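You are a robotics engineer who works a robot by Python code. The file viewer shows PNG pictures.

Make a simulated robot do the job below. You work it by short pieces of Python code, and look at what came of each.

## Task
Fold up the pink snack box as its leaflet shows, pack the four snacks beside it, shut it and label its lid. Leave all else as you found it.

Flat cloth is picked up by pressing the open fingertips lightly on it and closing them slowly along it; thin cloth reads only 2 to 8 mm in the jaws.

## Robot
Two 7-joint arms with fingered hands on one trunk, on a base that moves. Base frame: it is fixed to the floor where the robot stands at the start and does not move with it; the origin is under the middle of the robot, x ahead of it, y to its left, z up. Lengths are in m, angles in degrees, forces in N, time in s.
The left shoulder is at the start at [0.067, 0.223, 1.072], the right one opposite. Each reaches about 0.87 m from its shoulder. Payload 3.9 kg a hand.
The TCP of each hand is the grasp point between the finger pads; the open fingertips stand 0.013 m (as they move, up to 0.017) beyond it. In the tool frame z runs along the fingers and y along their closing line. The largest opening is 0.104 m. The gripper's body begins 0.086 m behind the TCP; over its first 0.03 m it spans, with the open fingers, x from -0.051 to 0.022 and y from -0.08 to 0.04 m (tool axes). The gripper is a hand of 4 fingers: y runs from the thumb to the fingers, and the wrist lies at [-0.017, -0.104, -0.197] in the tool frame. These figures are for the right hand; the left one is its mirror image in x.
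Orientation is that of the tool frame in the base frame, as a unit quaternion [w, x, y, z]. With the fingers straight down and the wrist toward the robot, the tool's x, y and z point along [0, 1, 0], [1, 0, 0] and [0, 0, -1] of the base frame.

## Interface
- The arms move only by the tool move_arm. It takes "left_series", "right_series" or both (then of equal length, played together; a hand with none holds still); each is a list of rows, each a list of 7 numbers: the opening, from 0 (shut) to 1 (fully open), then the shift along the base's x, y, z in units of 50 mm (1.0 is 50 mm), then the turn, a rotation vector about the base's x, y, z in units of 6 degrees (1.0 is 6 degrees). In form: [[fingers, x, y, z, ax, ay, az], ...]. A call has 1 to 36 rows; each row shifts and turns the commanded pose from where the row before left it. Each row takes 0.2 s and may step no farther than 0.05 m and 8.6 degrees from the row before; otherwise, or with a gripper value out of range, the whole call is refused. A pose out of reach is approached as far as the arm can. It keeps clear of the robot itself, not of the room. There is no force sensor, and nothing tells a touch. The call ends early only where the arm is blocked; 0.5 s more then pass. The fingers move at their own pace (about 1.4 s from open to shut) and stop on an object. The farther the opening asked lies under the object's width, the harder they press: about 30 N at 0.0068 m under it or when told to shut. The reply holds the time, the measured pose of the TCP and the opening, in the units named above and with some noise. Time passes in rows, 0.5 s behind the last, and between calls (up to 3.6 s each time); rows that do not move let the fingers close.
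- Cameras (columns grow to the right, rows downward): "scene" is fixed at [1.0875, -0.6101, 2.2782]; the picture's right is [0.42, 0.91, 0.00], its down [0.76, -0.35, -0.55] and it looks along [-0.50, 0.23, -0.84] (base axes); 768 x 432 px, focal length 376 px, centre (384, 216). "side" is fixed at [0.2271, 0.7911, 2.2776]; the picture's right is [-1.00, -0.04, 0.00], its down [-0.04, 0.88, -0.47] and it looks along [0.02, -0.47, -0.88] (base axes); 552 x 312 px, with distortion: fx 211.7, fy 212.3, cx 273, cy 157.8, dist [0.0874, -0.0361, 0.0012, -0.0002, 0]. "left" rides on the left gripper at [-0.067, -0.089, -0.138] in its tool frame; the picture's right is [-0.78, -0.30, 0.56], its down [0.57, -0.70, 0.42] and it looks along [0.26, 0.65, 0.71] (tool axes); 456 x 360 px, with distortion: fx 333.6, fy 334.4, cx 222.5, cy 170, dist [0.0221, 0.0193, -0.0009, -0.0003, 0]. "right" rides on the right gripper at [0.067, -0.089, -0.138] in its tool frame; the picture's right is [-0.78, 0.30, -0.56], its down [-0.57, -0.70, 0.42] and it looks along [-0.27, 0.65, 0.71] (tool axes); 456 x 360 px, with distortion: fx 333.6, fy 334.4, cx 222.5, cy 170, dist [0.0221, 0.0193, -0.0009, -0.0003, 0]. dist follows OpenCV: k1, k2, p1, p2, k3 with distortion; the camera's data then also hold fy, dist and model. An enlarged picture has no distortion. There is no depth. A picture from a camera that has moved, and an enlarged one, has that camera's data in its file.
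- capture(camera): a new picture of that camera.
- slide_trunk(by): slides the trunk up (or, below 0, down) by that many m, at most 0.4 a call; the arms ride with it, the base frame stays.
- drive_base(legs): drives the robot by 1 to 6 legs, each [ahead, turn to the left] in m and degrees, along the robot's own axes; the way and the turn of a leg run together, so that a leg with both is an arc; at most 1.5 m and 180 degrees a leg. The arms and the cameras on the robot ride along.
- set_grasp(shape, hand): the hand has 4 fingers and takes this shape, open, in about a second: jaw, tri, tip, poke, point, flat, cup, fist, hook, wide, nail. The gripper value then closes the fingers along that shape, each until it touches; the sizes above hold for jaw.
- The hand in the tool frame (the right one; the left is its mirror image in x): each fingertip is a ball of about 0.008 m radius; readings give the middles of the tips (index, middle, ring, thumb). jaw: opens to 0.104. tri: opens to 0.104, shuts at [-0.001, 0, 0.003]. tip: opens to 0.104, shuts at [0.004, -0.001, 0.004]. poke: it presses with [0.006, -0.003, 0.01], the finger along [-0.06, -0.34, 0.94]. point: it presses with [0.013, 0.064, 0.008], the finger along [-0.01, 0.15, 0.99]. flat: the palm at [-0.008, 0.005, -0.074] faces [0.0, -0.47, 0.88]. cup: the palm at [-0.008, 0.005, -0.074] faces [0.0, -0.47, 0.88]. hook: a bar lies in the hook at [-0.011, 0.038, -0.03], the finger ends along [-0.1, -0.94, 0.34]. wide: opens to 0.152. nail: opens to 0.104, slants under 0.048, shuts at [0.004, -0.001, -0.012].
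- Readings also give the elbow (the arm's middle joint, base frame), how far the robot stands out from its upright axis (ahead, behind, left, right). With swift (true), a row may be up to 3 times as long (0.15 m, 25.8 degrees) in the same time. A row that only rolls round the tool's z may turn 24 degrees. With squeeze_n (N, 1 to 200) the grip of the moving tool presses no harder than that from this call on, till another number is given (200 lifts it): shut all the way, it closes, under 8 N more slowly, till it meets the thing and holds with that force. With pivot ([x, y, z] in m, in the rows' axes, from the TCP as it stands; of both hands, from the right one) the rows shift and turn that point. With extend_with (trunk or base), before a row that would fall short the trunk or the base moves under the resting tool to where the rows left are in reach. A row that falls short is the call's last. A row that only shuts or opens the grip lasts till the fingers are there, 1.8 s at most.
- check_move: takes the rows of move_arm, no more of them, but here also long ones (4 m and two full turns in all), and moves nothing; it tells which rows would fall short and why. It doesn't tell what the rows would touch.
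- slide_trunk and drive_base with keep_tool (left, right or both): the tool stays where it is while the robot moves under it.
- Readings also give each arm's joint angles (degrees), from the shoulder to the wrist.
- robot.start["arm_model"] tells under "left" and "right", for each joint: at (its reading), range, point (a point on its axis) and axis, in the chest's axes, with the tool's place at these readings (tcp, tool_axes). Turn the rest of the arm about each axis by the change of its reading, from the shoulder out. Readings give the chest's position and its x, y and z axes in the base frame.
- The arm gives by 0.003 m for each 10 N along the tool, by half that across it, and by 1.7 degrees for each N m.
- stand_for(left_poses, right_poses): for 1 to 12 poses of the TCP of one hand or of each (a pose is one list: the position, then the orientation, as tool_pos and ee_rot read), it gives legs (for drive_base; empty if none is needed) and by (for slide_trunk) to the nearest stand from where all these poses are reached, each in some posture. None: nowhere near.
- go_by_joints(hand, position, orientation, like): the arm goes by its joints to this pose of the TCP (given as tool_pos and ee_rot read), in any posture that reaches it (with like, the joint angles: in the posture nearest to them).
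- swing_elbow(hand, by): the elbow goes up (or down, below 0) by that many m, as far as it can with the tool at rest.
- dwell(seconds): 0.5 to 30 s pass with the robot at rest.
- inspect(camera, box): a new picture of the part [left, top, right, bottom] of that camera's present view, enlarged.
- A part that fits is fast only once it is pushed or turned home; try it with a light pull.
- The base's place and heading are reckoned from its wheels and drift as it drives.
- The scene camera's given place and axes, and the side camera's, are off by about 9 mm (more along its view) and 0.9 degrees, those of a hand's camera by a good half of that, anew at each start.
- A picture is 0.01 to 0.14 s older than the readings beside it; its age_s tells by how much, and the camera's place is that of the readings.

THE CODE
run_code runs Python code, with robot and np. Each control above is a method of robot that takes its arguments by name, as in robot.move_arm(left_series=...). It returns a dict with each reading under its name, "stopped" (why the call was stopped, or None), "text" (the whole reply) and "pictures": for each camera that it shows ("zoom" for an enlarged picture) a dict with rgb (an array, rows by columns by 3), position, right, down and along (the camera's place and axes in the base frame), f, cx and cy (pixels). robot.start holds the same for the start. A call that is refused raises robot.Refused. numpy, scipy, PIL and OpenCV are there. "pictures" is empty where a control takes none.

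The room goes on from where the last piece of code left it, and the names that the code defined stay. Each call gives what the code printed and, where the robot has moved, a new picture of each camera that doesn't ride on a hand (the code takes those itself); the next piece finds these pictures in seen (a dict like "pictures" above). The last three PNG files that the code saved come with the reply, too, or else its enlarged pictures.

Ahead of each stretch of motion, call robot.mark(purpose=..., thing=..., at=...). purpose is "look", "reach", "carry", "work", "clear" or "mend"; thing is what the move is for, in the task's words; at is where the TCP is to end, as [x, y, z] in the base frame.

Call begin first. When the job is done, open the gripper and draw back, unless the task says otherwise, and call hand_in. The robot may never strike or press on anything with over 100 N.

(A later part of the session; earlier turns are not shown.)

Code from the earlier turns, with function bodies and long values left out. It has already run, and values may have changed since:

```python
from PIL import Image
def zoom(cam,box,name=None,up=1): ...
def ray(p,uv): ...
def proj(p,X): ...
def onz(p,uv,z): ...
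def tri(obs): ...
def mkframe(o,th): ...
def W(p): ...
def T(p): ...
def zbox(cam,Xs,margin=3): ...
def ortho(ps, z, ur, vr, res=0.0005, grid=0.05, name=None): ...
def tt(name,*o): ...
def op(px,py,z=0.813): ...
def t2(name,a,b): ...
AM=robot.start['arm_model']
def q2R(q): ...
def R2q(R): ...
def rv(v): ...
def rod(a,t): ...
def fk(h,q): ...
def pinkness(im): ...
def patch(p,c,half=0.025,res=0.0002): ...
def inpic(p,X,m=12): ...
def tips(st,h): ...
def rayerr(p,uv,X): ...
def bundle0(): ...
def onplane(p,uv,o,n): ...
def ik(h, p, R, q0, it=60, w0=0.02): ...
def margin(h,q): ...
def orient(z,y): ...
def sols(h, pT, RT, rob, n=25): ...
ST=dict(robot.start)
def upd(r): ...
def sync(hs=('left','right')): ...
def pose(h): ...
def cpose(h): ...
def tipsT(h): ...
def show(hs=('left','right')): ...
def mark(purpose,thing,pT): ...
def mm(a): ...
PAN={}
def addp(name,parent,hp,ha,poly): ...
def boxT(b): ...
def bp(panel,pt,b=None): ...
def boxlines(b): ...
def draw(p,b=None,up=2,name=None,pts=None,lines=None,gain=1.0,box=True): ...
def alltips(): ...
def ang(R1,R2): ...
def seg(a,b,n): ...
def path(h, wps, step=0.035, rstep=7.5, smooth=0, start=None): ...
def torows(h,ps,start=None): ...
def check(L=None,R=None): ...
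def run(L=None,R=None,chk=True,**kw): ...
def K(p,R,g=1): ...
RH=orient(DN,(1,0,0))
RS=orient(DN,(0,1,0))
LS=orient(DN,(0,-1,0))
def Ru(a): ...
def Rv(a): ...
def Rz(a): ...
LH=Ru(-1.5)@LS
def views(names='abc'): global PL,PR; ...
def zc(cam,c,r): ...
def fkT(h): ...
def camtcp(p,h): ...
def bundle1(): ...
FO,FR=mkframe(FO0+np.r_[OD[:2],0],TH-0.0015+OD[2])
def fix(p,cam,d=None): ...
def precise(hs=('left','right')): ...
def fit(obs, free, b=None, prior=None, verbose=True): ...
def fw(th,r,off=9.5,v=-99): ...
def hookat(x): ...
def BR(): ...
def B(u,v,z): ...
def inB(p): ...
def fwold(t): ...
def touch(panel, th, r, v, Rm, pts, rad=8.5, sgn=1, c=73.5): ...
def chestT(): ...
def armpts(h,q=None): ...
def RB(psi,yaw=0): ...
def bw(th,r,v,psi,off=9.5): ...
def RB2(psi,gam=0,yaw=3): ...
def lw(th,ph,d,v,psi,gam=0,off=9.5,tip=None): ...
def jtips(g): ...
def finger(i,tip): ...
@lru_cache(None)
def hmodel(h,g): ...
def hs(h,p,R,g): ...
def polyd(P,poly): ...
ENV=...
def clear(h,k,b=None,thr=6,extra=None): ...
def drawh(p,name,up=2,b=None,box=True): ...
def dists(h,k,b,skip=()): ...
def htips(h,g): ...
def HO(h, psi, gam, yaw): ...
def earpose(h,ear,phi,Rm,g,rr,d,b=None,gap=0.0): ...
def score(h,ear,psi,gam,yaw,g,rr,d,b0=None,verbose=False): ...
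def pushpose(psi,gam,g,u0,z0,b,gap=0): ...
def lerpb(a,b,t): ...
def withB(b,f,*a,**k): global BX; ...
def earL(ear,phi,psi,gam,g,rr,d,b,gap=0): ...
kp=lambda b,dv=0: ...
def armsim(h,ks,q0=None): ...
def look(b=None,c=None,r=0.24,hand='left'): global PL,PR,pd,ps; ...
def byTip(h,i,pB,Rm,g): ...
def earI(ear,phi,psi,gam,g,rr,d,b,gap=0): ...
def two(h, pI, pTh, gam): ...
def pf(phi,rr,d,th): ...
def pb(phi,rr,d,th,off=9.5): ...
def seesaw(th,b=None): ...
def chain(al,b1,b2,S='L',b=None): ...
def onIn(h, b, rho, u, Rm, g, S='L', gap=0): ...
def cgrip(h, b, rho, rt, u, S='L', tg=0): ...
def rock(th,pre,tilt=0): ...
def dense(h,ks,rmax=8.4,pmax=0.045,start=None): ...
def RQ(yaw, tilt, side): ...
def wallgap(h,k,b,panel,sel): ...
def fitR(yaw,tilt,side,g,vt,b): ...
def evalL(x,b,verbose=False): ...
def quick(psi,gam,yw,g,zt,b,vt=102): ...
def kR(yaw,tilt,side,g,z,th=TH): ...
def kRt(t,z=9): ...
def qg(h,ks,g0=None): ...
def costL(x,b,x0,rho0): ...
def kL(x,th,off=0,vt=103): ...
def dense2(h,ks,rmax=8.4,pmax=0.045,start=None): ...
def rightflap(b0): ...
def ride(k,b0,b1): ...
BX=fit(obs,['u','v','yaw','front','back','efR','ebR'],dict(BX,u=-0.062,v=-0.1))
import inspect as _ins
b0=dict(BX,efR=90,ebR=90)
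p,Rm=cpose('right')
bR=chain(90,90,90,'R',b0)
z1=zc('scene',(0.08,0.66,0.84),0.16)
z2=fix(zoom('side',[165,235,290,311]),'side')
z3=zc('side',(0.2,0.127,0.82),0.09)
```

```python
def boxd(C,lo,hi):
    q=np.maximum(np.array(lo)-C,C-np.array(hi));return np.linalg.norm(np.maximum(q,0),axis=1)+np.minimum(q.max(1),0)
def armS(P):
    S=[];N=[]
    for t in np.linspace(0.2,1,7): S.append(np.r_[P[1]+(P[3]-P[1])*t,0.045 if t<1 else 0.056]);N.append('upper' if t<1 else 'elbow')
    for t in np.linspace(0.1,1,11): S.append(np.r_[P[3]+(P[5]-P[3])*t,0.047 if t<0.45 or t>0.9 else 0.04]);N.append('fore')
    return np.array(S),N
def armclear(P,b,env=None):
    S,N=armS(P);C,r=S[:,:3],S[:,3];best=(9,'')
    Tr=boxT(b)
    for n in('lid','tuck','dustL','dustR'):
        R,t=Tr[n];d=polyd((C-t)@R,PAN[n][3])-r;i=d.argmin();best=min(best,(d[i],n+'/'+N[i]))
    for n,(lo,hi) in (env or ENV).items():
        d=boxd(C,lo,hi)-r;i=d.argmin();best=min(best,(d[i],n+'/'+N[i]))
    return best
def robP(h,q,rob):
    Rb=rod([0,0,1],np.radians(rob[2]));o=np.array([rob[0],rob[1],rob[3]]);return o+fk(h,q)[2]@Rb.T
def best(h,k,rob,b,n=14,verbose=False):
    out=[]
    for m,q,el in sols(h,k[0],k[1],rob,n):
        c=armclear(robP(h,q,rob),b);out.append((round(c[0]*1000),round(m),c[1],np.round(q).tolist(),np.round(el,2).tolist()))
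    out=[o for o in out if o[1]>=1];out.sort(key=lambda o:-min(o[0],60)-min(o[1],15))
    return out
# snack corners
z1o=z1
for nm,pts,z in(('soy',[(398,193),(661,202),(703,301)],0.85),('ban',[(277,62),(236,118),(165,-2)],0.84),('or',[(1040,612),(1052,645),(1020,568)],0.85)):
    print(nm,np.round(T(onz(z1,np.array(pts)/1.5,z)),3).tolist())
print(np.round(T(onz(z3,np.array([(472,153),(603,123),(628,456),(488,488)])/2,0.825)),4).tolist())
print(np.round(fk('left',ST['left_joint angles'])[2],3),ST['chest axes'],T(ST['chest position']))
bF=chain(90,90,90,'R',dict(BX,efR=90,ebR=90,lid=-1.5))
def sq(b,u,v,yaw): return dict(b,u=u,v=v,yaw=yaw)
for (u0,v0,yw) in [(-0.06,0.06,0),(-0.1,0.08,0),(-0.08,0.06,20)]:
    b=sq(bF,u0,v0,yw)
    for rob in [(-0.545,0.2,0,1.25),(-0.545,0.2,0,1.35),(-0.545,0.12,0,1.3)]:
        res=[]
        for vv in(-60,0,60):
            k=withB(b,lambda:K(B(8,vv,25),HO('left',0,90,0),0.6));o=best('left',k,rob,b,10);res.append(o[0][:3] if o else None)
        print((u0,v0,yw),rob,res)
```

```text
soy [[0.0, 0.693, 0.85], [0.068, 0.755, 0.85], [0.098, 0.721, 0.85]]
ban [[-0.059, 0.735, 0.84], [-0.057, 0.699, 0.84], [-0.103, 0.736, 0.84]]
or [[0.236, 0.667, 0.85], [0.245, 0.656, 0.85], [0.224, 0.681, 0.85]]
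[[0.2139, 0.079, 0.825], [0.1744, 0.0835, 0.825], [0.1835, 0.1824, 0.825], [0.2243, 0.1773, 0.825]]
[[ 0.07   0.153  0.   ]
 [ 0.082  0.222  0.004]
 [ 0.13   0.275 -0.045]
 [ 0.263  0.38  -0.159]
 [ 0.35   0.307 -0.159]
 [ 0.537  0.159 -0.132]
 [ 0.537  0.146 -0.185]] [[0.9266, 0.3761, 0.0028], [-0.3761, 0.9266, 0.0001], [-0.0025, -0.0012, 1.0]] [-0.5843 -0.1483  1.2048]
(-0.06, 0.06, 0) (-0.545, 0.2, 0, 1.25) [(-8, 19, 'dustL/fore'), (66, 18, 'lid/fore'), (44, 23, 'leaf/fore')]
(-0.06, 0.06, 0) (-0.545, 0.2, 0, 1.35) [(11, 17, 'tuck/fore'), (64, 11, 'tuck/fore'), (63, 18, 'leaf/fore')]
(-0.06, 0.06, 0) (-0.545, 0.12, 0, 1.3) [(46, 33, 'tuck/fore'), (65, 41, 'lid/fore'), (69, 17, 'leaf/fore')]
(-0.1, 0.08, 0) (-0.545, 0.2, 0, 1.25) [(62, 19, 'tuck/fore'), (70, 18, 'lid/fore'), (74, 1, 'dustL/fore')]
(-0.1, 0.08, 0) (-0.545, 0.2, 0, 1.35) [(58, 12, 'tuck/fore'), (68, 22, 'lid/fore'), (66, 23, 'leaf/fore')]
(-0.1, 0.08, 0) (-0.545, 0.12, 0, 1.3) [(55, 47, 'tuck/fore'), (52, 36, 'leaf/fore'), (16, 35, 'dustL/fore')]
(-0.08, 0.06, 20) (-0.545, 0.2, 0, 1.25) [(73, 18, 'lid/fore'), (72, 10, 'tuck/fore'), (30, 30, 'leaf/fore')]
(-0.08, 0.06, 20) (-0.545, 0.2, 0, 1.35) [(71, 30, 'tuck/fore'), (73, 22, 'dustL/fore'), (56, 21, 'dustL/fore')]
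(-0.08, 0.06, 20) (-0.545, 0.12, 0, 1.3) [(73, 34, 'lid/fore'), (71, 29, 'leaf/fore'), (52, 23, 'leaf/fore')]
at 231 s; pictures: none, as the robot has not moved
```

```python
bD=sq(bF,-0.10,0.08,0)
def DN(yaw): return orient((0,0,-1),(np.cos(np.radians(yaw)),np.sin(np.radians(yaw)),0))
ENV['wall']=([-1.5,0.89,0],[0.6,1.0,2.5])
tg={'soy':K((0.045,0.705,0.835),DN(-48)),'ban0':K((-0.085,0.69,0.83),DN(0)),'or40':K((0.21,0.635,0.835),DN(40)),'or-50':K((0.21,0.635,0.835),DN(-50)),'waf':K((0.2,0.13,0.827),DN(-5)),
 'pR':K((-0.092,0.02,0.838),DN(-90)),'pM':K((-0.092,0.08,0.838),DN(-90)),'pL':K((-0.092,0.14,0.838),DN(-90))}
for rob in [(-0.545,0.25,0,1.25),(-0.565,0.28,-30,1.25),(-0.57,0.32,-45,1.25),(-0.57,0.32,-45,1.33),(-0.57,0.38,-60,1.3),(-0.579,0.45,-90,1.3)]:
    print(rob)
    for n,k in tg.items():
        o=best('left',k,rob,bD,14);print('   ',n,o[0] if o else None)
```

```text
(-0.545, 0.25, 0, 1.25)
    soy (49, 48, 'wall/fore', [52.0, 70.0, -96.0, 50.0, -11.0, 46.0, 79.0], [-0.3, 0.71, 1.2])
    ban0 (77, 40, 'wall/elbow', [39.0, 98.0, -94.0, 104.0, -21.0, -9.0, 121.0], [-0.42, 0.76, 1.28])
    or40 (64, 38, 'leaf/fore', [59.0, 37.0, -78.0, 40.0, 47.0, -47.0, 77.0], [-0.21, 0.58, 1.15])
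    or-50 None
    waf None
    pR (59, 20, 'tuck/fore', [94.0, 4.0, -127.0, 67.0, 3.0, 14.0, 98.0], [-0.18, 0.38, 1.25])
    pM (66, 20, 'leaf/fore', [94.0, 15.0, -127.0, 81.0, 8.0, 10.0, 87.0], [-0.17, 0.43, 1.26])
    pL (9, 8, 'dustL/fore', [13.0, -15.0, -28.0, 91.0, 24.0, -87.0, -54.0], [-0.39, 0.38, 0.99])
(-0.565, 0.28, -30, 1.25)
    soy (49, 46, 'wall/fore', [7.0, 101.0, -82.0, 73.0, 31.0, 42.0, 51.0], [-0.24, 0.68, 1.28])
    ban0 (136, 25, 'wall/fore', [-30.0, 5.0, 48.0, 119.0, 37.0, -66.0, -18.0], [-0.5, 0.54, 0.99])
    or40 (64, 64, 'leaf/fore', [29.0, 83.0, -68.0, 73.0, 48.0, -44.0, 99.0], [-0.18, 0.63, 1.21])
    or-50 None
    waf (60, 38, 'leaf/fore', [72.0, 38.0, -97.0, 40.0, -110.0, 39.0, -117.0], [-0.1, 0.37, 1.2])
    pR (72, 24, 'lid/fore', [85.0, 43.0, -123.0, 86.0, -33.0, 5.0, 128.0], [-0.09, 0.38, 1.26])
    pM (70, 21, 'leaf/fore', [84.0, 54.0, -126.0, 101.0, -4.0, -3.0, 92.0], [-0.09, 0.44, 1.27])
    pL (32, 22, 'leaf/fore', [80.0, 64.0, -125.0, 105.0, -20.0, 0.0, 100.0], [-0.1, 0.49, 1.27])
(-0.57, 0.32, -45, 1.25)
    soy (49, 41, 'wall/fore', [-23.0, 106.0, -72.0, 81.0, 61.0, 49.0, 34.0], [-0.17, 0.64, 1.31])
    ban0 (81, 14, 'leaf/fore', [-6.0, -9.0, 104.0, 108.0, -140.0, 81.0, 121.0], [-0.4, 0.44, 0.96])
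    or40 (64, 49, 'leaf/fore', [7.0, 98.0, -64.0, 81.0, 50.0, -34.0, 115.0], [-0.14, 0.62, 1.27])
    or-50 (66, 36, 'leaf/upper', [1.0, 62.0, 27.0, 38.0, 86.0, -67.0, -70.0], [-0.16, 0.59, 1.13])
    waf (63, 48, 'leaf/fore', [66.0, 57.0, -93.0, 54.0, -116.0, 41.0, -107.0], [-0.07, 0.39, 1.22])
    pR (26, 3, 'leaf/fore', [51.0, 61.0, -74.0, 88.0, -97.0, 29.0, 169.0], [-0.07, 0.44, 1.18])
    pM (63, 28, 'leaf/fore', [74.0, 71.0, -119.0, 110.0, 8.0, -10.0, 76.0], [-0.06, 0.45, 1.26])
    pL (12, 23, 'leaf/fore', [48.0, 83.0, -92.0, 121.0, 32.0, -17.0, 40.0], [-0.09, 0.53, 1.24])
(-0.57, 0.32, -45, 1.33)
    soy (49, 35, 'wall/fore', [-31.0, 40.0, 43.0, 68.0, 88.0, -63.0, -72.0], [-0.31, 0.65, 1.15])
    ban0 (136, 20, 'wall/fore', [-39.0, -3.0, 51.0, 109.0, 41.0, -50.0, -20.0], [-0.49, 0.54, 1.09])
    or40 (64, 59, 'leaf/fore', [-7.0, 72.0, -32.0, 64.0, 36.0, -41.0, 100.0], [-0.17, 0.62, 1.22])
    or-50 None
    waf (44, 30, 'leaf/elbow', [36.0, 7.0, 20.0, 39.0, -29.0, -44.0, 44.0], [-0.2, 0.3, 1.12])
    pR (68, 51, 'leaf/fore', [51.0, 54.0, -93.0, 93.0, 35.0, -18.0, 40.0], [-0.08, 0.41, 1.23])
    pM (61, 44, 'leaf/fore', [53.0, 63.0, -103.0, 98.0, 11.0, -10.0, 64.0], [-0.07, 0.45, 1.26])
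    pL (74, 8, 'dustL/fore', [81.0, 60.0, -134.0, 91.0, -102.0, -10.0, -164.0], [-0.06, 0.39, 1.35])
(-0.57, 0.38, -60, 1.3)
    soy (49, 33, 'wall/fore', [-26.0, 20.0, 78.0, 80.0, 64.0, -82.0, -72.0], [-0.31, 0.6, 1.06])
    ban0 (136, 26, 'wall/fore', [-7.0, 104.0, -101.0, 118.0, 137.0, 58.0, 8.0], [-0.1, 0.59, 1.34])
    or40 (64, 39, 'leaf/fore', [-27.0, 43.0, 26.0, 72.0, 16.0, -58.0, 76.0], [-0.22, 0.62, 1.12])
    or-50 (91, 34, 'leaf/elbow', [-16.0, 57.0, 42.0, 36.0, 89.0, -63.0, -74.0], [-0.14, 0.59, 1.16])
    waf (74, 50, 'leaf/fore', [52.0, 66.0, -97.0, 68.0, 42.0, -40.0, 110.0], [-0.06, 0.39, 1.24])
    pR (57, 43, 'leaf/fore', [40.0, 68.0, -80.0, 101.0, 33.0, -22.0, 44.0], [-0.06, 0.42, 1.22])
    pM (49, 37, 'leaf/fore', [37.0, 77.0, -84.0, 107.0, 18.0, -16.0, 59.0], [-0.06, 0.46, 1.25])
    pL (59, 2, 'leaf/fore', [65.0, 83.0, -115.0, 99.0, -102.0, -1.0, -170.0], [-0.05, 0.43, 1.32])
(-0.579, 0.45, -90, 1.3)
    soy (49, 30, 'wall/fore', [-36.0, 14.0, 107.0, 64.0, 64.0, -84.0, -79.0], [-0.28, 0.57, 1.09])
    ban0 (73, 23, 'leaf/fore', [-23.0, 80.0, -124.0, 93.0, -42.0, -75.0, -125.0], [-0.08, 0.46, 1.25])
    or40 (64, 17, 'leaf/fore', [-49.0, 32.0, 45.0, 64.0, 25.0, -50.0, 77.0], [-0.21, 0.59, 1.15])
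    or-50 None
    waf (83, 61, 'leaf/fore', [-5.0, 83.0, -45.0, 69.0, 43.0, -37.0, 109.0], [-0.07, 0.37, 1.24])
    pR (72, 47, 'lid/fore', [-8.0, 89.0, -46.0, 97.0, -3.0, -6.0, 90.0], [-0.07, 0.38, 1.27])
    pM (72, 31, 'dustL/fore', [15.0, 101.0, -70.0, 97.0, -121.0, -3.0, -141.0], [-0.07, 0.35, 1.34])
    pL (74, 12, 'dustL/fore', [-16.0, 107.0, -43.0, 116.0, 152.0, 14.0, -54.0], [-0.07, 0.37, 1.36])
at 231 s; pictures: none, as the robot has not moved
```

```python
p,Rm=cpose('right')
mark('work','tabs of the right inner wall',p+[0,0,-0.005])
run(None,[K(p+[0,0,-0.0025],Rm,0),K(p+[0,0,-0.005],Rm,0),K(p+[0,0,-0.005],Rm,0)]);show()
print([np.round(inB(t),1) for t in tipsT('right')])
look(bF,hand='right',c=B(0,0,60),r=0.2)
z1=fix(zoom('right',[60,160,240,300]),'right');Image.fromarray(np.clip(255*(z1['rgb']/255.)**(1/1.6),0,255).astype(np.uint8)).resize((800,int(800*z1['rgb'].shape[0]/z1['rgb'].shape[1])),Image.LANCZOS).save('a.png')
zb=zc('scene',(-0.58,-0.15,0.15),0.42);zs=zc('side',(-0.58,-0.15,0.15),0.42)
im=np.hstack([ortho([zb],0.17,(-0.95,-0.2),(-0.5,0.2),res=0.0012,grid=0.1),ortho([zs],0.17,(-0.95,-0.2),(-0.5,0.2),res=0.0012,grid=0.1)]);Image.fromarray(im).save('b.png')
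print({k:v for k,v in ST.items() if 'out' in k or 'stand' in k})
```

```text
t 232.0 stopped None robot [0.1648, 0.0657, 22.0] chest [0.161, 0.064, 1.2039]
left jaw p [-0.0579 -0.0063  0.8501] err mm [ 3.2 -1.8 10.5] rot err [-1.5 -1.4  0. ] w 0.1009 q [37.2, 41.9, -43.7, 104.1, 64.0, -87.4, -39.1] elb [-0.32  0.23  1.04]
   tips [[-71.1, -59.3, 825.4], [-48.3, -60.1, 822.1], [-24.3, -62.9, 827.3], [-56.6, 48.5, 873.1]]
right jaw p [-0.0646 -0.2162  0.8451] err mm [-2.4 -1.6  5. ] rot err [ 0.1 -0.5 -0.2] w 0.0108 q [113.0, 32.8, -141.5, 88.8, -154.9, -28.3, -106.6] elb [-0.22 -0.39  1.33]
   tips [[-72.3, -205.5, 842.5], [-53.0, -205.3, 842.9], [-33.9, -205.7, 845.4], [-64.3, -225.6, 844.3]]
[array([  -2.6, -103.2,   29. ]), array([  16.7, -101.9,   29.4]), array([  35.8, -101.4,   31.9]), array([   6.5, -122.8,   30.8])]
{'stands out': [0.598, 0.243, 0.457, 0.312], "left joints allow a turn about the tool's z of": [110.0, -160.0], "right joints allow a turn about the tool's z of": [360.0, -50.0]}
at 232 s; pictures: scene, side, c.png, a.png, b.png
```

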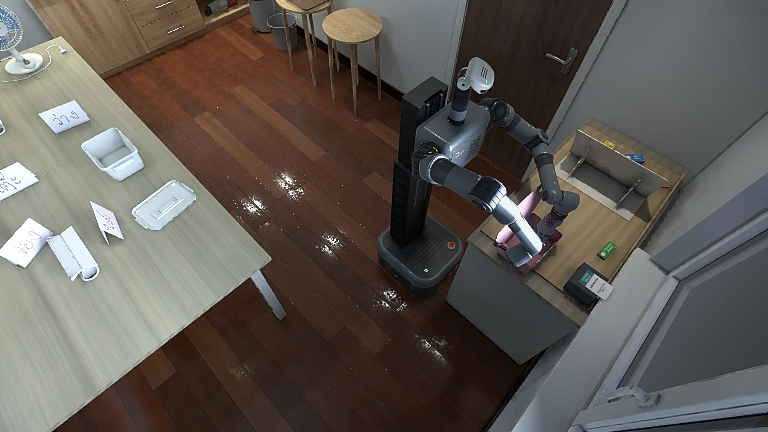

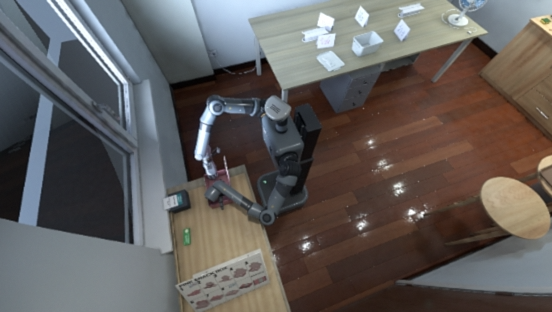

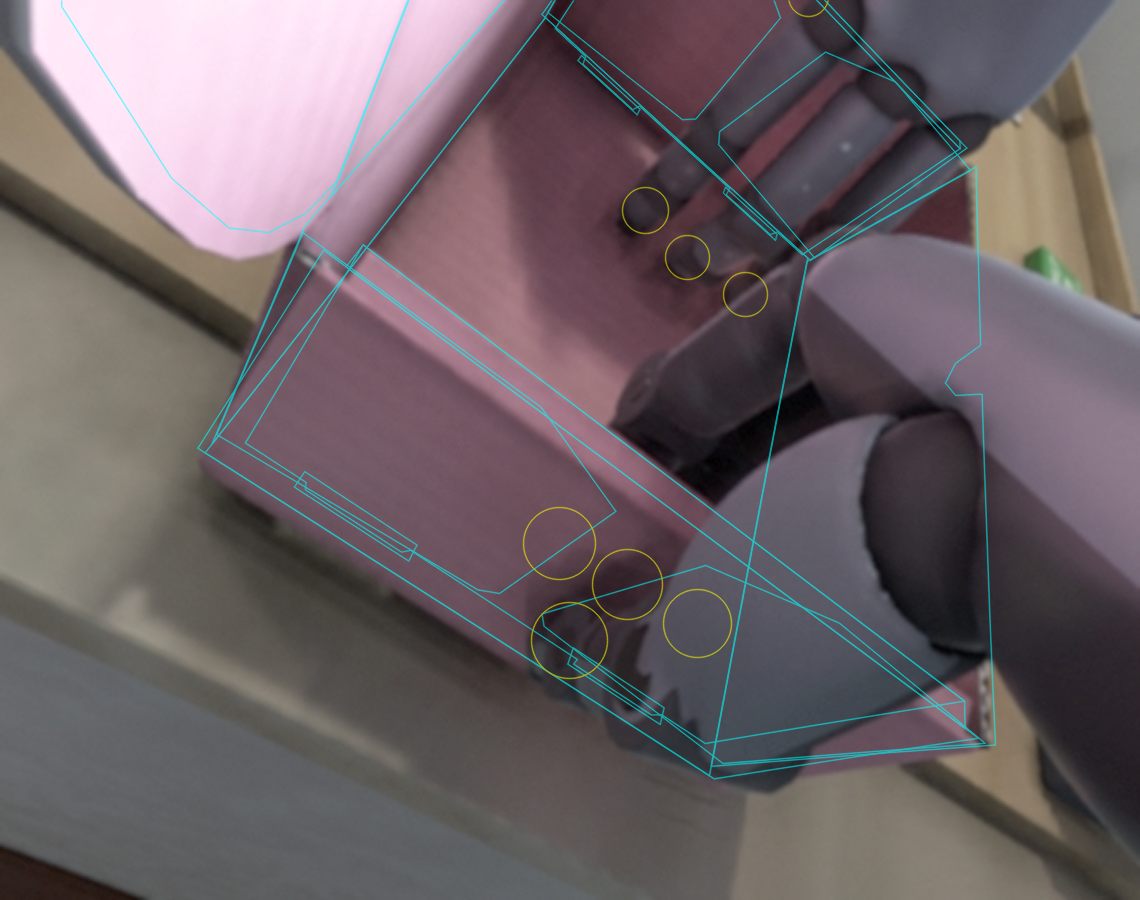

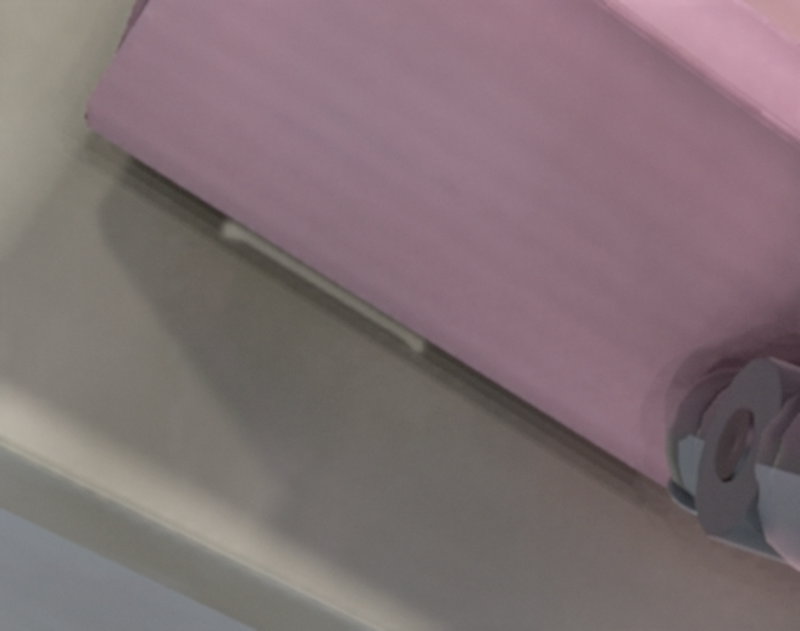

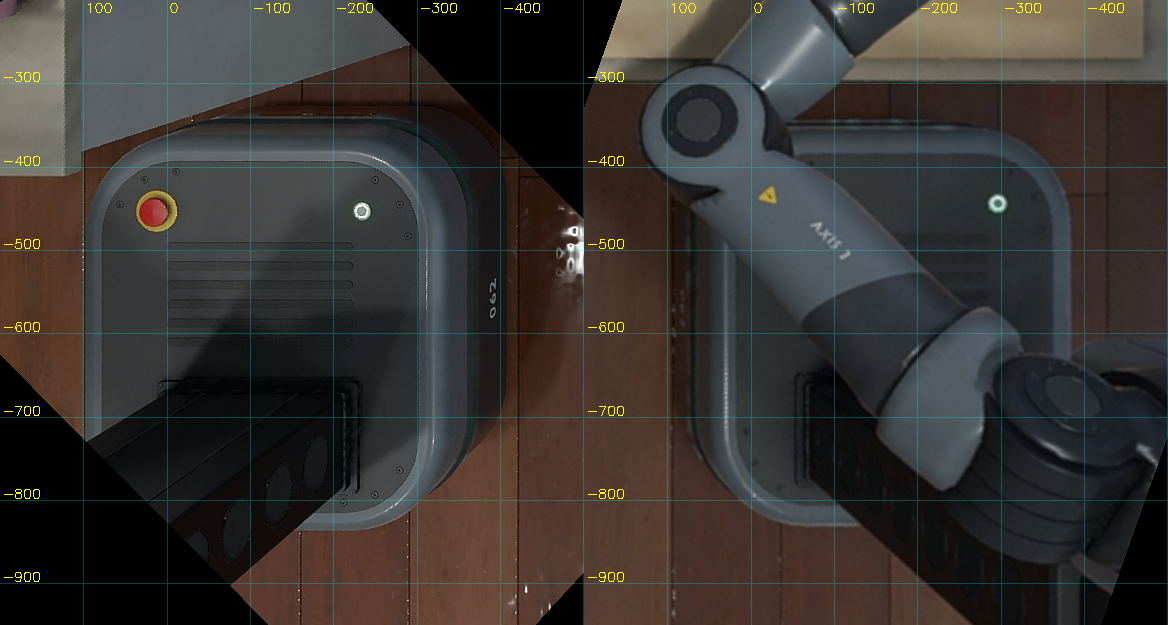

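```python
def simS(h,ks,rob,q0,b=None,pr=0):
    Rb=rod([0,0,1],np.radians(rob[2]));o=np.array([rob[0],rob[1],rob[3]]);q=np.array(q0,float);out=[]
    for i,k in enumerate(ks):
        q,e=ik(h,Rb.T@(k[0]-o),Rb.T@k[1],q);bb=b[i] if isinstance(b,list) else b
        c=armclear(robP(h,q,rob),bb or BX);out.append((q.copy(),e,c))
        if pr and (i%pr==0 or i==len(ks)-1): print(i,np.round(k[0],2),np.round(q).astype(int),'e%.3f'%e,'m%d'%margin(h,q),'%d %s'%(c[0]*1000,c[1]),np.round(robP(h,q,rob)[3],2))
    return out
def robnow():
    c,C=chestT();p=T(c);x=FR.T@C[:,0];return (p[0],p[1],np.degrees(np.arctan2(x[1],x[0])),p[2])
def carry(k,r0,r1):
    R0=Rz(r0[2]);R1=Rz(r1[2]);M=R1@R0.T
    return K(np.array([r1[0],r1[1],r1[3]])+M@(k[0]-np.array([r0[0],r0[1],r0[3]])),M@k[1],k[2])
r0=robnow();print(np.round(r0,3));S1=(-0.583,0.32,-45,1.29)
pL,RL=cpose('left')
Lp=path('left',[(pL+[0,0,0.02],RL,1,0.02),(pL+[0.01,0.02,0.11],Ru(-12)@RL if False else RL,1),((-0.04,0.14,1.04),DN(-75),0.8),((-0.13,0.28,1.12),DN(-40),0.8),((-0.22,0.35,1.13),DN(-15),0.8)],step=0.04,smooth=2)
o=simS('left',Lp,r0,ST['left_joint angles'],bF,pr=2)
for i,k in enumerate(Lp):
    c=clear('left',k,bF,thr=12)
    if c: print(i,c)
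k1=carry(Lp[-1],r0,S1);print(k1[0])
P2=path('left',[((0.03,0.62,1.12),DN(-50),0.8),((0.045,0.705,0.98),DN(-48),0.8),((0.045,0.705,0.835),None,0.8),((0.04,0.68,1.0),None,0.4),((0.0,0.55,1.15),DN(-58),0.4),((-0.05,0.25,1.15),DN(-80),0.4),((-0.09,0.05,1.0),DN(-90),0.4),((-0.092,0.02,0.838),DN(-90),0.4)],step=0.045,start=k1,smooth=2)
o2=simS('left',P2,S1,o[-1][0],bD,pr=3)
```

```text
[-0.584 -0.149  0.082  1.204]
0 [-0.06 -0.    0.86] [ 39  42 -43 104  66 -90 -38] e0.000 m24 34 dustL/fore [-0.31  0.23  1.05]
2 [-0.05  0.01  0.92] [ 42  45 -39 107  71 -96 -37] e0.000 m18 62 tuck/fore [-0.31  0.24  1.07]
4 [-0.05  0.04  0.97] [ 41  50 -29 108  78 -98 -38] e0.000 m17 110 leaf/elbow [-0.32  0.26  1.09]
6 [-0.04  0.09  1.  ] [ 35  55 -16 108  87 -95 -39] e0.000 m19 104 leaf/fore [-0.35  0.29  1.09]
8 [-0.05  0.14  1.04] [ 28  59  -3 105  96 -94 -41] e0.000 m21 87 leaf/fore [-0.38  0.31  1.09]
10 [-0.08  0.2   1.07] [ 18  66  10 110  98 -92 -31] e0.000 m22 100 leaf/fore [-0.42  0.33  1.11]
12 [-0.11  0.25  1.1 ] [  5  69  27 114  98 -93 -22] e0.000 m21 131 leaf/fore [-0.47  0.35  1.11]
14 [-0.15  0.3   1.12] [ -5  66  41 118  94 -96 -15] e0.000 m18 161 leaf/fore [-0.51  0.35  1.1 ]
16 [-0.2   0.33  1.13] [ -13   61   53  123   90 -100   -8] e0.000 m15 190 leaf/fore [-0.55  0.34  1.09]
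17 [-0.22  0.35  1.13] [ -16   59   58  125   88 -101   -5] e0.000 m13 206 leaf/fore [-0.56  0.33  1.08]
0 ['base/midtip 11', 'lid/cam 11', 'dustL/cam 11', 'BOARD/midtip 13']
[0.0274 0.4152 1.2161]
0 [0.03 0.45 1.2 ] [ -19   54   61  125   87 -102  -10] e0.000 m12 130 leaf/upper [-0.24  0.65  1.15]
3 [0.03 0.55 1.15] [ -25   45   69  119   83 -103  -23] e0.000 m11 140 leaf/upper [-0.29  0.65  1.13]
6 [0.03 0.64 1.08] [ -28   40   71  108   78 -100  -38] e0.000 m15 112 wall/fore [-0.32  0.65  1.11]
9 [0.04 0.7  0.98] [-27  37  67  92  74 -91 -53] e0.000 m24 57 wall/fore [-0.33  0.65  1.1 ]
12 [0.04 0.7  0.88] [-24  34  61  79  70 -82 -65] e0.000 m33 49 wall/fore [-0.32  0.63  1.08]
15 [0.04 0.69 0.92] [-26  33  63  88  71 -85 -59] e0.000 m29 61 wall/fore [-0.33  0.63  1.08]
18 [0.03 0.65 1.03] [-28  35  68 105  75 -96 -45] e0.000 m19 99 wall/fore [-0.34  0.65  1.1 ]
21 [0.01 0.57 1.12] [ -27   39   71  120   83 -104  -31] e0.000 m10 144 leaf/upper [-0.32  0.65  1.11]
24 [-0.01  0.46  1.15] [ -23   42   63  132   87 -104  -19] e0.000 m10 128 leaf/upper [-0.29  0.64  1.11]
27 [-0.04  0.34  1.15] [-16  49  45 139  84 -97  -8] e0.000 m5 100 leaf/fore [-0.25  0.63  1.12]
30 [-0.06  0.22  1.12] [ -4  57  19 138  76 -86  -1] e0.000 m6 73 leaf/fore [-0.19  0.59  1.14]
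33 [-0.08  0.12  1.05] [ 10  55 -10 130  62 -75   2] e0.000 m13 27 leaf/fore [-0.16  0.54  1.13]
36 [-0.09  0.04  0.96] [ 18  46 -28 116  51 -66  -1] e0.000 m28 -31 leaf/elbow [-0.16  0.48  1.1 ]
39 [-0.09  0.02  0.84] [ 18  37 -37  98  44 -52  -7] e0.000 m46 -66 leaf/elbow [-0.19  0.46  1.07]
at 232 s; pictures: none, as the robot has not moved
```

```python
def cyc(pick,yaw,place,g=0.4,zt=1.15):
    p=np.array(pick);q=np.array(place)
    return [((p[0],p[1]-0.02,1.0),DN(yaw),g),(p,None,g),((p[0],p[1]-0.02,1.0),None,g),((p[0]*0.6,0.54,zt),DN(yaw*0.7-27),g),((-0.02,0.27,zt),DN(-75),g),((q[0]+0.01,q[1]+0.03,1.0),DN(-90),g),(q,None,g),((q[0]+0.01,q[1]+0.03,1.0),None,g),((-0.02,0.27,zt),DN(-75),g),((0,0.54,zt),DN(-45),g)]
kT=K((0.0,0.54,1.16),DN(-48),0.8)
W_=cyc((0.045,0.705,0.84),-48,(-0.092,0.02,0.838))+cyc((0.21,0.635,0.835),40,(-0.092,0.08,0.838))+cyc((-0.085,0.69,0.83),0,(-0.092,0.14,0.838))
PC=path('left',W_,step=0.06,rstep=12,start=kT,smooth=1);print(len(PC))
for S1 in [(-0.583,0.32,-45,1.29),(-0.583,0.32,-35,1.29),(-0.583,0.3,-45,1.36)]:
  print(S1);seen_=[]
  for m,q,el in sols('left',kT[0],kT[1],S1,30):
    if el[2]<S1[3]-0.05 or any(np.abs(q-s).max()<12 for s in seen_): continue
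    seen_.append(q)
    o=simS('left',PC,S1,q,bD);c=min(x[2] for x in o);print('  ',np.round(q).astype(int),np.round(el,2),'e%.3f'%max(x[1] for x in o),'m%d'%min(margin('left',x[0]) for x in o),'%d %s'%(c[0]*1000,c[1]),np.round(o[-1][0]).astype(int))
```

```text
122
(-0.583, 0.32, -45, 1.29)
   [120  38 106 128  91  92  38] [-0.15  0.31  1.48] e0.072 m0 -32 leaf/fore [167  52 102 128  67  51  45]
   [ 168   54  112  108 -128  -53 -109] [-0.26  0.47  1.59] e0.004 m0 2 leaf/fore [ 112   38  105  108  -81  -97 -121]
   [  95   34   99  108  -69 -113 -118] [-0.11  0.29  1.36] e0.004 m0 2 leaf/fore [ 112   38  105  108  -81  -97 -121]
   [-66  52  77 127 102 -71 -16] [-0.38  0.73  1.27] e0.140 m0 -12 leaf/fore [  65  147 -105  103  -32   44  121]
   [ 95  31 105 129 106 115  41] [-0.11  0.28  1.35] e0.072 m0 -32 leaf/fore [167  52 102 128  67  51  45]
(-0.583, 0.32, -35, 1.29)
   [143  36 119 128  82  69  43] [-0.22  0.39  1.55] e0.115 m0 -31 leaf/fore [168  52 118 128  64  43  51]
   [122  24 115 129  95  90  42] [-0.18  0.32  1.47] e0.115 m0 -31 leaf/fore [168  52 118 128  64  43  51]
   [-55  68  62 105 -75  70 148] [-0.36  0.76  1.27] e0.179 m0 -15 leaf/fore [ 69 147 -83 128 128 -42 -24]
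   [-57  67  68 126 100 -69 -11] [-0.38  0.76  1.27] e0.179 m0 -15 leaf/fore [ 69 147 -83 128 128 -42 -24]
   [  99   18  100  109  -67 -111 -113] [-0.14  0.3   1.36] e0.036 m0 5 leaf/fore [ 117   24  113  109  -82  -91 -117]
   [ 76 146 -99 112 -42  47 128] [-0.39  0.72  1.41] e0.098 m0 -15 leaf/fore [ 69 147 -83 128 128 -42 -24]
   [ 96  15 106 129 112 115  48] [-0.14  0.29  1.34] e0.115 m0 -31 leaf/fore [168  52 118 128  64  43  51]
   [ 61 147 -92 114 -29  42 119] [-0.38  0.7   1.45] e0.098 m0 -15 leaf/fore [ 69 147 -83 128 128 -42 -24]
(-0.583, 0.3, -45, 1.36)
   [ 105   44  113  105  -78  -95 -129] [-0.1   0.31  1.48] e0.000 m0 14 leaf/fore [  89   36  110  107  -63 -107 -122]
   [146  59 110 125  80  61  31] [-0.18  0.42  1.61] e0.071 m0 12 leaf/fore [167  65 103 125  72  45  34]
   [110  44 117 126 100  92  31] [-0.11  0.31  1.5 ] e0.071 m0 12 leaf/fore [167  65 103 125  72  45  34]
   [-63  49  62 104 -76  66 136] [-0.39  0.7   1.31] e0.087 m0 34 leaf/fore [ 24 147 -98 120  35  31  60]
   [-65  48  66 126  97 -65 -23] [-0.4   0.7   1.32] e0.176 m0 46 leaf/fore [ 24 147 -98 120  35  31  60]
   [ 85  33 116 126 116 114  38] [-0.1   0.28  1.37] e0.071 m0 12 leaf/fore [167  65 103 125  72  45  34]
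   [  83   34  106  107  -58 -114 -120] [-0.09  0.29  1.37] e0.000 m0 14 leaf/fore [  89   36  110  107  -63 -107 -122]
at 232 s; pictures: none, as the robot has not moved
```

```python
zo=zc('scene',(0.21,0.635,0.84),0.07);Image.fromarray(np.clip(255*(zo['rgb']/255.)**(1/1.3),0,255).astype(np.uint8)).resize((1152,648),Image.LANCZOS).save('a.png')
zy=zc('scene',(-0.08,0.70,0.84),0.07);Image.fromarray(np.clip(255*(zy['rgb']/255.)**(1/1.3),0,255).astype(np.uint8)).resize((1152,648),Image.LANCZOS).save('b.png')
zw=zc('scene',(0.05,0.65,0.84),0.28);ortho([zw],0.84,(-0.2,0.32),(0.5,0.92),res=0.0006,name='c.png')
```

```text
at 232 s; pictures: a.png, b.png, c.png
```

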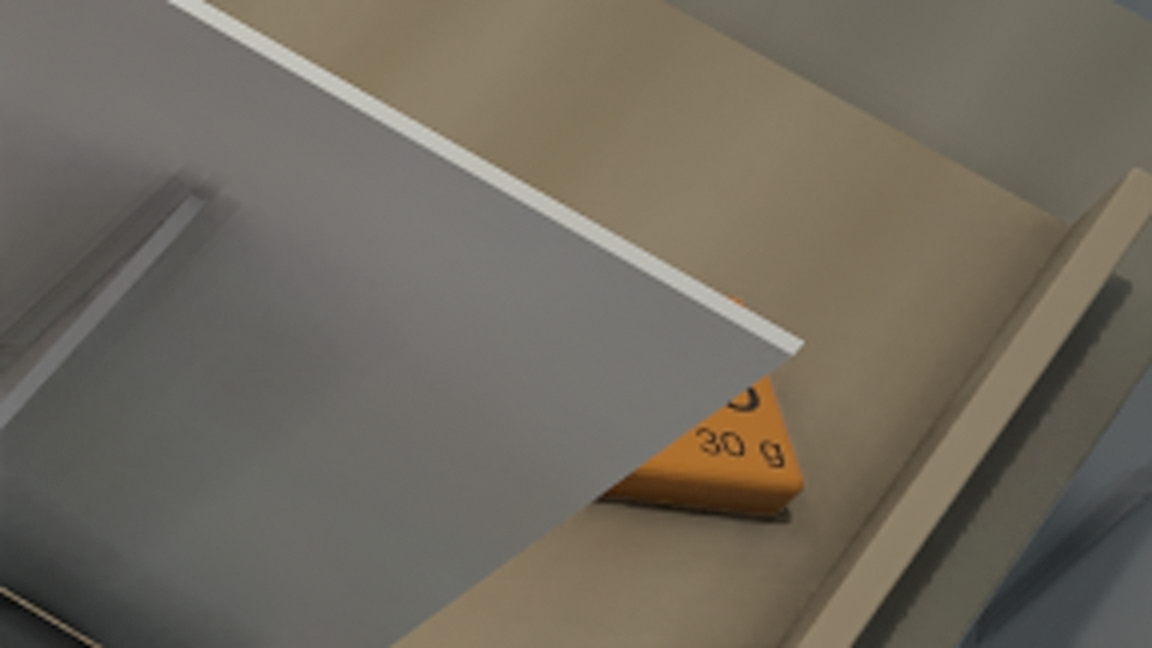

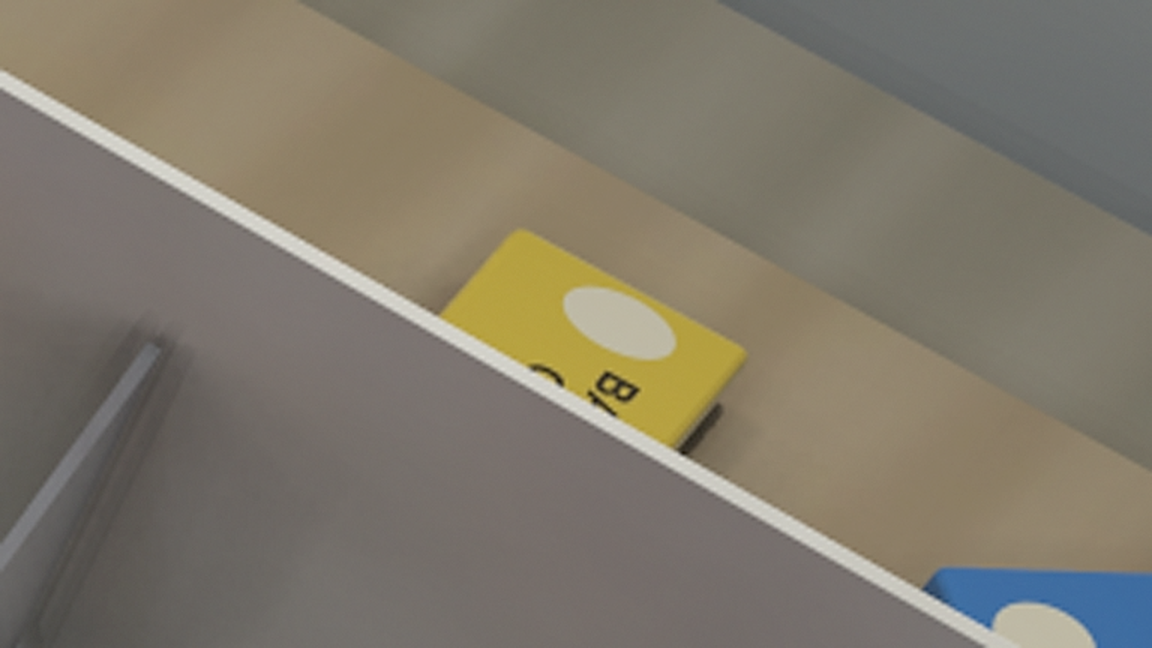

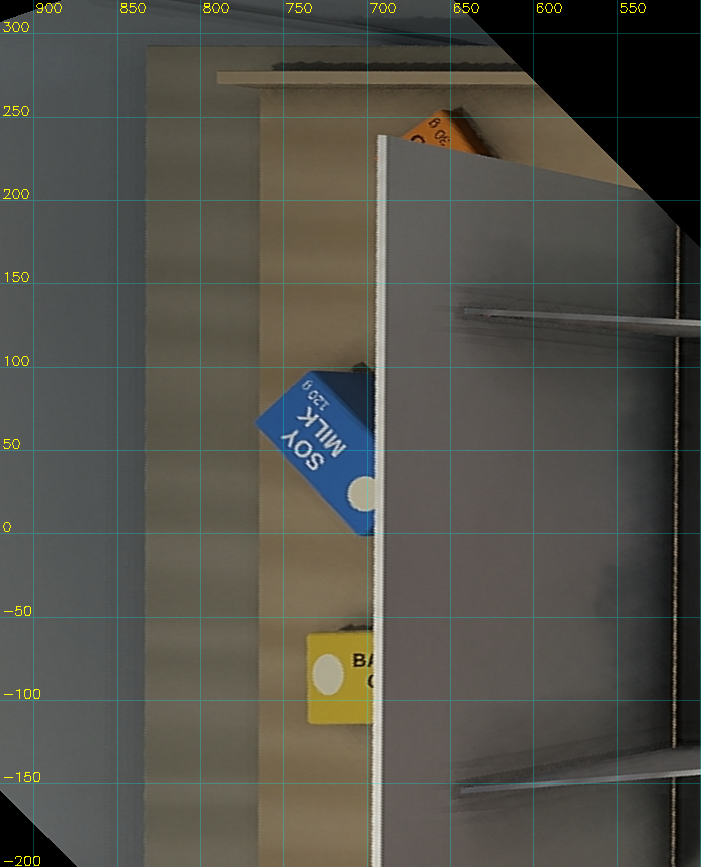

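```python
def DT(yaw,tilt):
    # fingers down, closing line at yaw, leaning by tilt about it toward the left hand's +x
    R0=DN(yaw);return rod(R0[:,1],np.radians(tilt))@R0
print(np.round(DT(-48,15)[:,2],2))
def cyc(pick,yaw,place,tilt=0,pyaw=-90,g=0.4,zt=1.135,ut=0.12):
    p=np.array(pick);q=np.array(place);a=(ut,0.53,zt);b=(ut-0.03,0.28,zt);h=(q[0]+0.03,q[1]+0.03,0.99);up=(0.75*p[0]+0.25*ut,p[1]-0.03,0.98)
    y1=yaw*0.75+pyaw*0.25;y2=yaw*0.35+pyaw*0.65
    return [(up,DT(yaw,tilt),g),(p,None,g),(up,None,g),(a,DT(y1,tilt),g),(b,DT(y2,tilt),g),(h,DT(pyaw,tilt),g),(q,None,g),(h,None,g),(b,DT(-70,0),g),(a,DT(-50,0),g)]
kT=K((0.12,0.53,1.135),DN(-50),0.8)
W_=cyc((0.045,0.705,0.84),-48,(-0.092,0.02,0.838))+cyc((0.2,0.637,0.828),-48,(-0.092,0.08,0.83),tilt=12)+cyc((-0.087,0.695,0.83),0,(-0.092,0.14,0.838))
PC=path('left',W_,step=0.07,rstep=14,start=kT,smooth=1);print(len(PC))
import time;t0=time.time()
for S1 in [(-0.565,0.30,-15,1.28),(-0.575,0.30,-25,1.28),(-0.575,0.35,-25,1.32),(-0.58,0.32,-35,1.32)]:
  print(S1);seen_=[]
  for m,q,el in sols('left',kT[0],kT[1],S1,30):
    if el[2]<S1[3]-0.12 or el[1]<0.5 or q[2]>40 or any(np.abs(q-s).max()<15 for s in seen_): continue
    seen_.append(q)
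    o=simS('left',PC,S1,q,bD);c=min(x[2] for x in o);print('  ',np.round(q).astype(int),np.round(el,2),'e%.3f@%d'%(max(x[1] for x in o),np.argmax([x[1] for x in o])),'m%d'%min(margin('left',x[0]) for x in o),'%d %s@%d'%(c[0]*1000,c[1],np.argmin([x[2][0] for x in o])),np.round(o[-1][0]).astype(int))
print(time.time()-t0)
```

```text
[ 0.19  0.17 -0.97]
108
(-0.565, 0.3, -15, 1.28)
   [ 35  82 -21  95  98 -67 -17] [-0.26  0.73  1.27] e0.000@76 m10 -45 leaf/fore@60 [ 45  90 -37  96 107 -60 -19]
   [ 44  89 -36  96 106 -60 -19] [-0.27  0.73  1.31] e0.000@76 m9 -33 leaf/fore@60 [ 48  91 -41  96 108 -58 -19]
   [ 59  94 -56  96 113 -55 -21] [-0.27  0.73  1.34] e0.000@84 m8 -9 leaf/fore@60 [ 63  94 -60  96 114 -54 -22]
   [ 86  94 -99  78 -42  50 129] [-0.26  0.72  1.37] e0.180@96 m0 38 tuck/fore@60 [-66 131  58  83 138 -46 -35]
   [ 50  89 -50  75 -60  60 137] [-0.26  0.73  1.31] e0.180@96 m0 -1 leaf/fore@60 [-66 131  58  83 138 -46 -35]
   [ 40  83 -32  74 -71  66 140] [-0.26  0.73  1.28] e0.180@96 m0 -22 leaf/fore@60 [-66 131  58  83 138 -46 -35]
   [  32   59    5   73 -103   87  141] [-0.24  0.69  1.18] e0.000@43 m0 -60 leaf/fore@95 [  33   48   18   74 -118   96  138]
   [-65 132  39  72 -16  46 117] [-0.27  0.69  1.4 ] e0.265@25 m0 44 wall/elbow@79 [-66 131  58  83 138 -46 -35]
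(-0.575, 0.3, -25, 1.28)
   [  1  88  11  97 101 -67 -19] [-0.27  0.72  1.28] e0.131@96 m0 -46 leaf/fore@60 [-58 112  52  90 128 -49 -30]
   [ -2 105   0  95 120 -53 -26] [-0.27  0.71  1.36] e0.176@60 m0 -23 leaf/fore@25 [-58 112  52  90 128 -49 -30]
   [ 66 109 -84  82 -39  50 126] [-0.27  0.71  1.37] e0.131@96 m0 18 leaf/fore@60 [-58 112  52  90 128 -49 -30]
   [  8  72  17  98  86 -80 -19] [-0.25  0.7   1.2 ] e0.131@96 m0 -54 leaf/fore@60 [-58 112  52  90 128 -49 -30]
   [  98  109 -117   82  -39   50  125] [-0.27  0.7   1.38] e0.131@96 m0 38 tuck/fore@60 [-58 112  52  90 128 -49 -30]
   [-31 119   4  79 -21  46 118] [-0.27  0.69  1.4 ] e0.131@96 m0 -23 leaf/fore@60 [-58 112  52  90 128 -49 -30]
   [-45 116  22  77 -28  48 121] [-0.27  0.69  1.39] e0.212@25 m0 43 leaf/fore@96 [-58 112  52  90 128 -49 -30]
   [ 122  108 -141   81  -38   49  124] [-0.27  0.7   1.38] e0.131@96 m0 38 tuck/fore@60 [-58 112  52  90 128 -49 -30]
   [-29 143 -22  88  27  43  89] [-0.25  0.61  1.48] e0.212@25 m0 43 leaf/fore@96 [-58 112  52  90 128 -49 -30]
(-0.575, 0.35, -25, 1.32)
   [  9  94  -9 102 102 -53 -14] [-0.26  0.76  1.34] e0.192@96 m0 -29 leaf/fore@60 [-58 119  46  94 129 -38 -26]
   [  8  75   6 102  86 -69 -13] [-0.25  0.75  1.25] e0.192@96 m0 -35 leaf/fore@60 [-58 119  46  94 129 -38 -26]
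   [ 38 105 -44 103 114 -44 -18] [-0.25  0.75  1.4 ] e0.000@46 m0 -11 leaf/fore@60 [ 51 106 -59 103 116 -43 -19]
   [ 62 106 -70 104 116 -42 -19] [-0.25  0.75  1.41] e0.000@2 m0 1 leaf/fore@96 [ 51 106 -59 103 116 -43 -19]
   [ 85 106 -95 104 117 -41 -20] [-0.25  0.75  1.42] e0.000@74 m0 1 leaf/fore@96 [ 51 106 -59 103 116 -43 -19]
   [ 54 104 -72  85 -45  44 133] [-0.25  0.75  1.39] e0.192@96 m0 33 leaf/fore@60 [-58 119  46  94 129 -38 -26]
   [ 38 102 -53  84 -49  46 135] [-0.25  0.75  1.38] e0.192@96 m0 15 leaf/fore@60 [-58 119  46  94 129 -38 -26]
   [ 131  101 -146  101  124  -36  -25] [-0.25  0.73  1.45] e0.000@74 m0 1 leaf/fore@96 [ 51 106 -59 103 116 -43 -19]
   [-66 120  39  80 -27  39 123] [-0.25  0.73  1.43] e0.275@25 m0 16 wall/elbow@75 [-58 119  46  94 129 -38 -26]
(-0.58, 0.32, -35, 1.32)
   [-17  69  35 102  86 -75 -20] [-0.26  0.71  1.23] e0.126@96 m0 -28 leaf/fore@60 [-50  91  46  99 110 -53 -23]
   [-25  80  30  79 -75  65 138] [-0.26  0.72  1.29] e0.170@60 m0 -3 leaf/fore@25 [ 46 122 -82  90 -20  40 112]
   [ -9  64  36  80 -97  81 139] [-0.25  0.69  1.21] e0.000@82 m0 -55 leaf/fore@96 [  -5   60   39   80 -102   86  138]
   [-40  90  31  79 -59  56 133] [-0.26  0.72  1.34] e0.170@60 m0 16 leaf/fore@25 [ 46 122 -82  90 -20  40 112]
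   [  82  121 -111   87  -34   44  119] [-0.26  0.7   1.42] e0.036@78 m0 18 leaf/fore@60 [ 46 122 -82  90 -20  40 112]
   [  89  123 -103  103  123  -44  -31] [-0.27  0.7   1.42] e0.126@96 m0 16 leaf/fore@60 [-50  91  46  99 110 -53 -23]
   [ 16 125 -60  92  -3  37 102] [-0.25  0.67  1.47] e0.035@75 m0 -55 leaf/fore@96 [  -5   60   39   80 -102   86  138]
   [ 35 123 -57 100 144 -38 -41] [-0.26  0.68  1.46] e0.126@96 m0 16 leaf/fore@60 [-50  91  46  99 110 -53 -23]
   [-11 136 -45  96  25  37  84] [-0.24  0.62  1.51] e0.203@25 m0 23 leaf/fore@96 [ 46 122 -82  90 -20  40 112]
   [ 17 126 -43  98 154 -37 -47] [-0.25  0.66  1.48] e0.126@96 m0 16 leaf/fore@60 [-50  91  46  99 110 -53 -23]
50.85838222503662
at 232 s; pictures: none, as the robot has not moved
```

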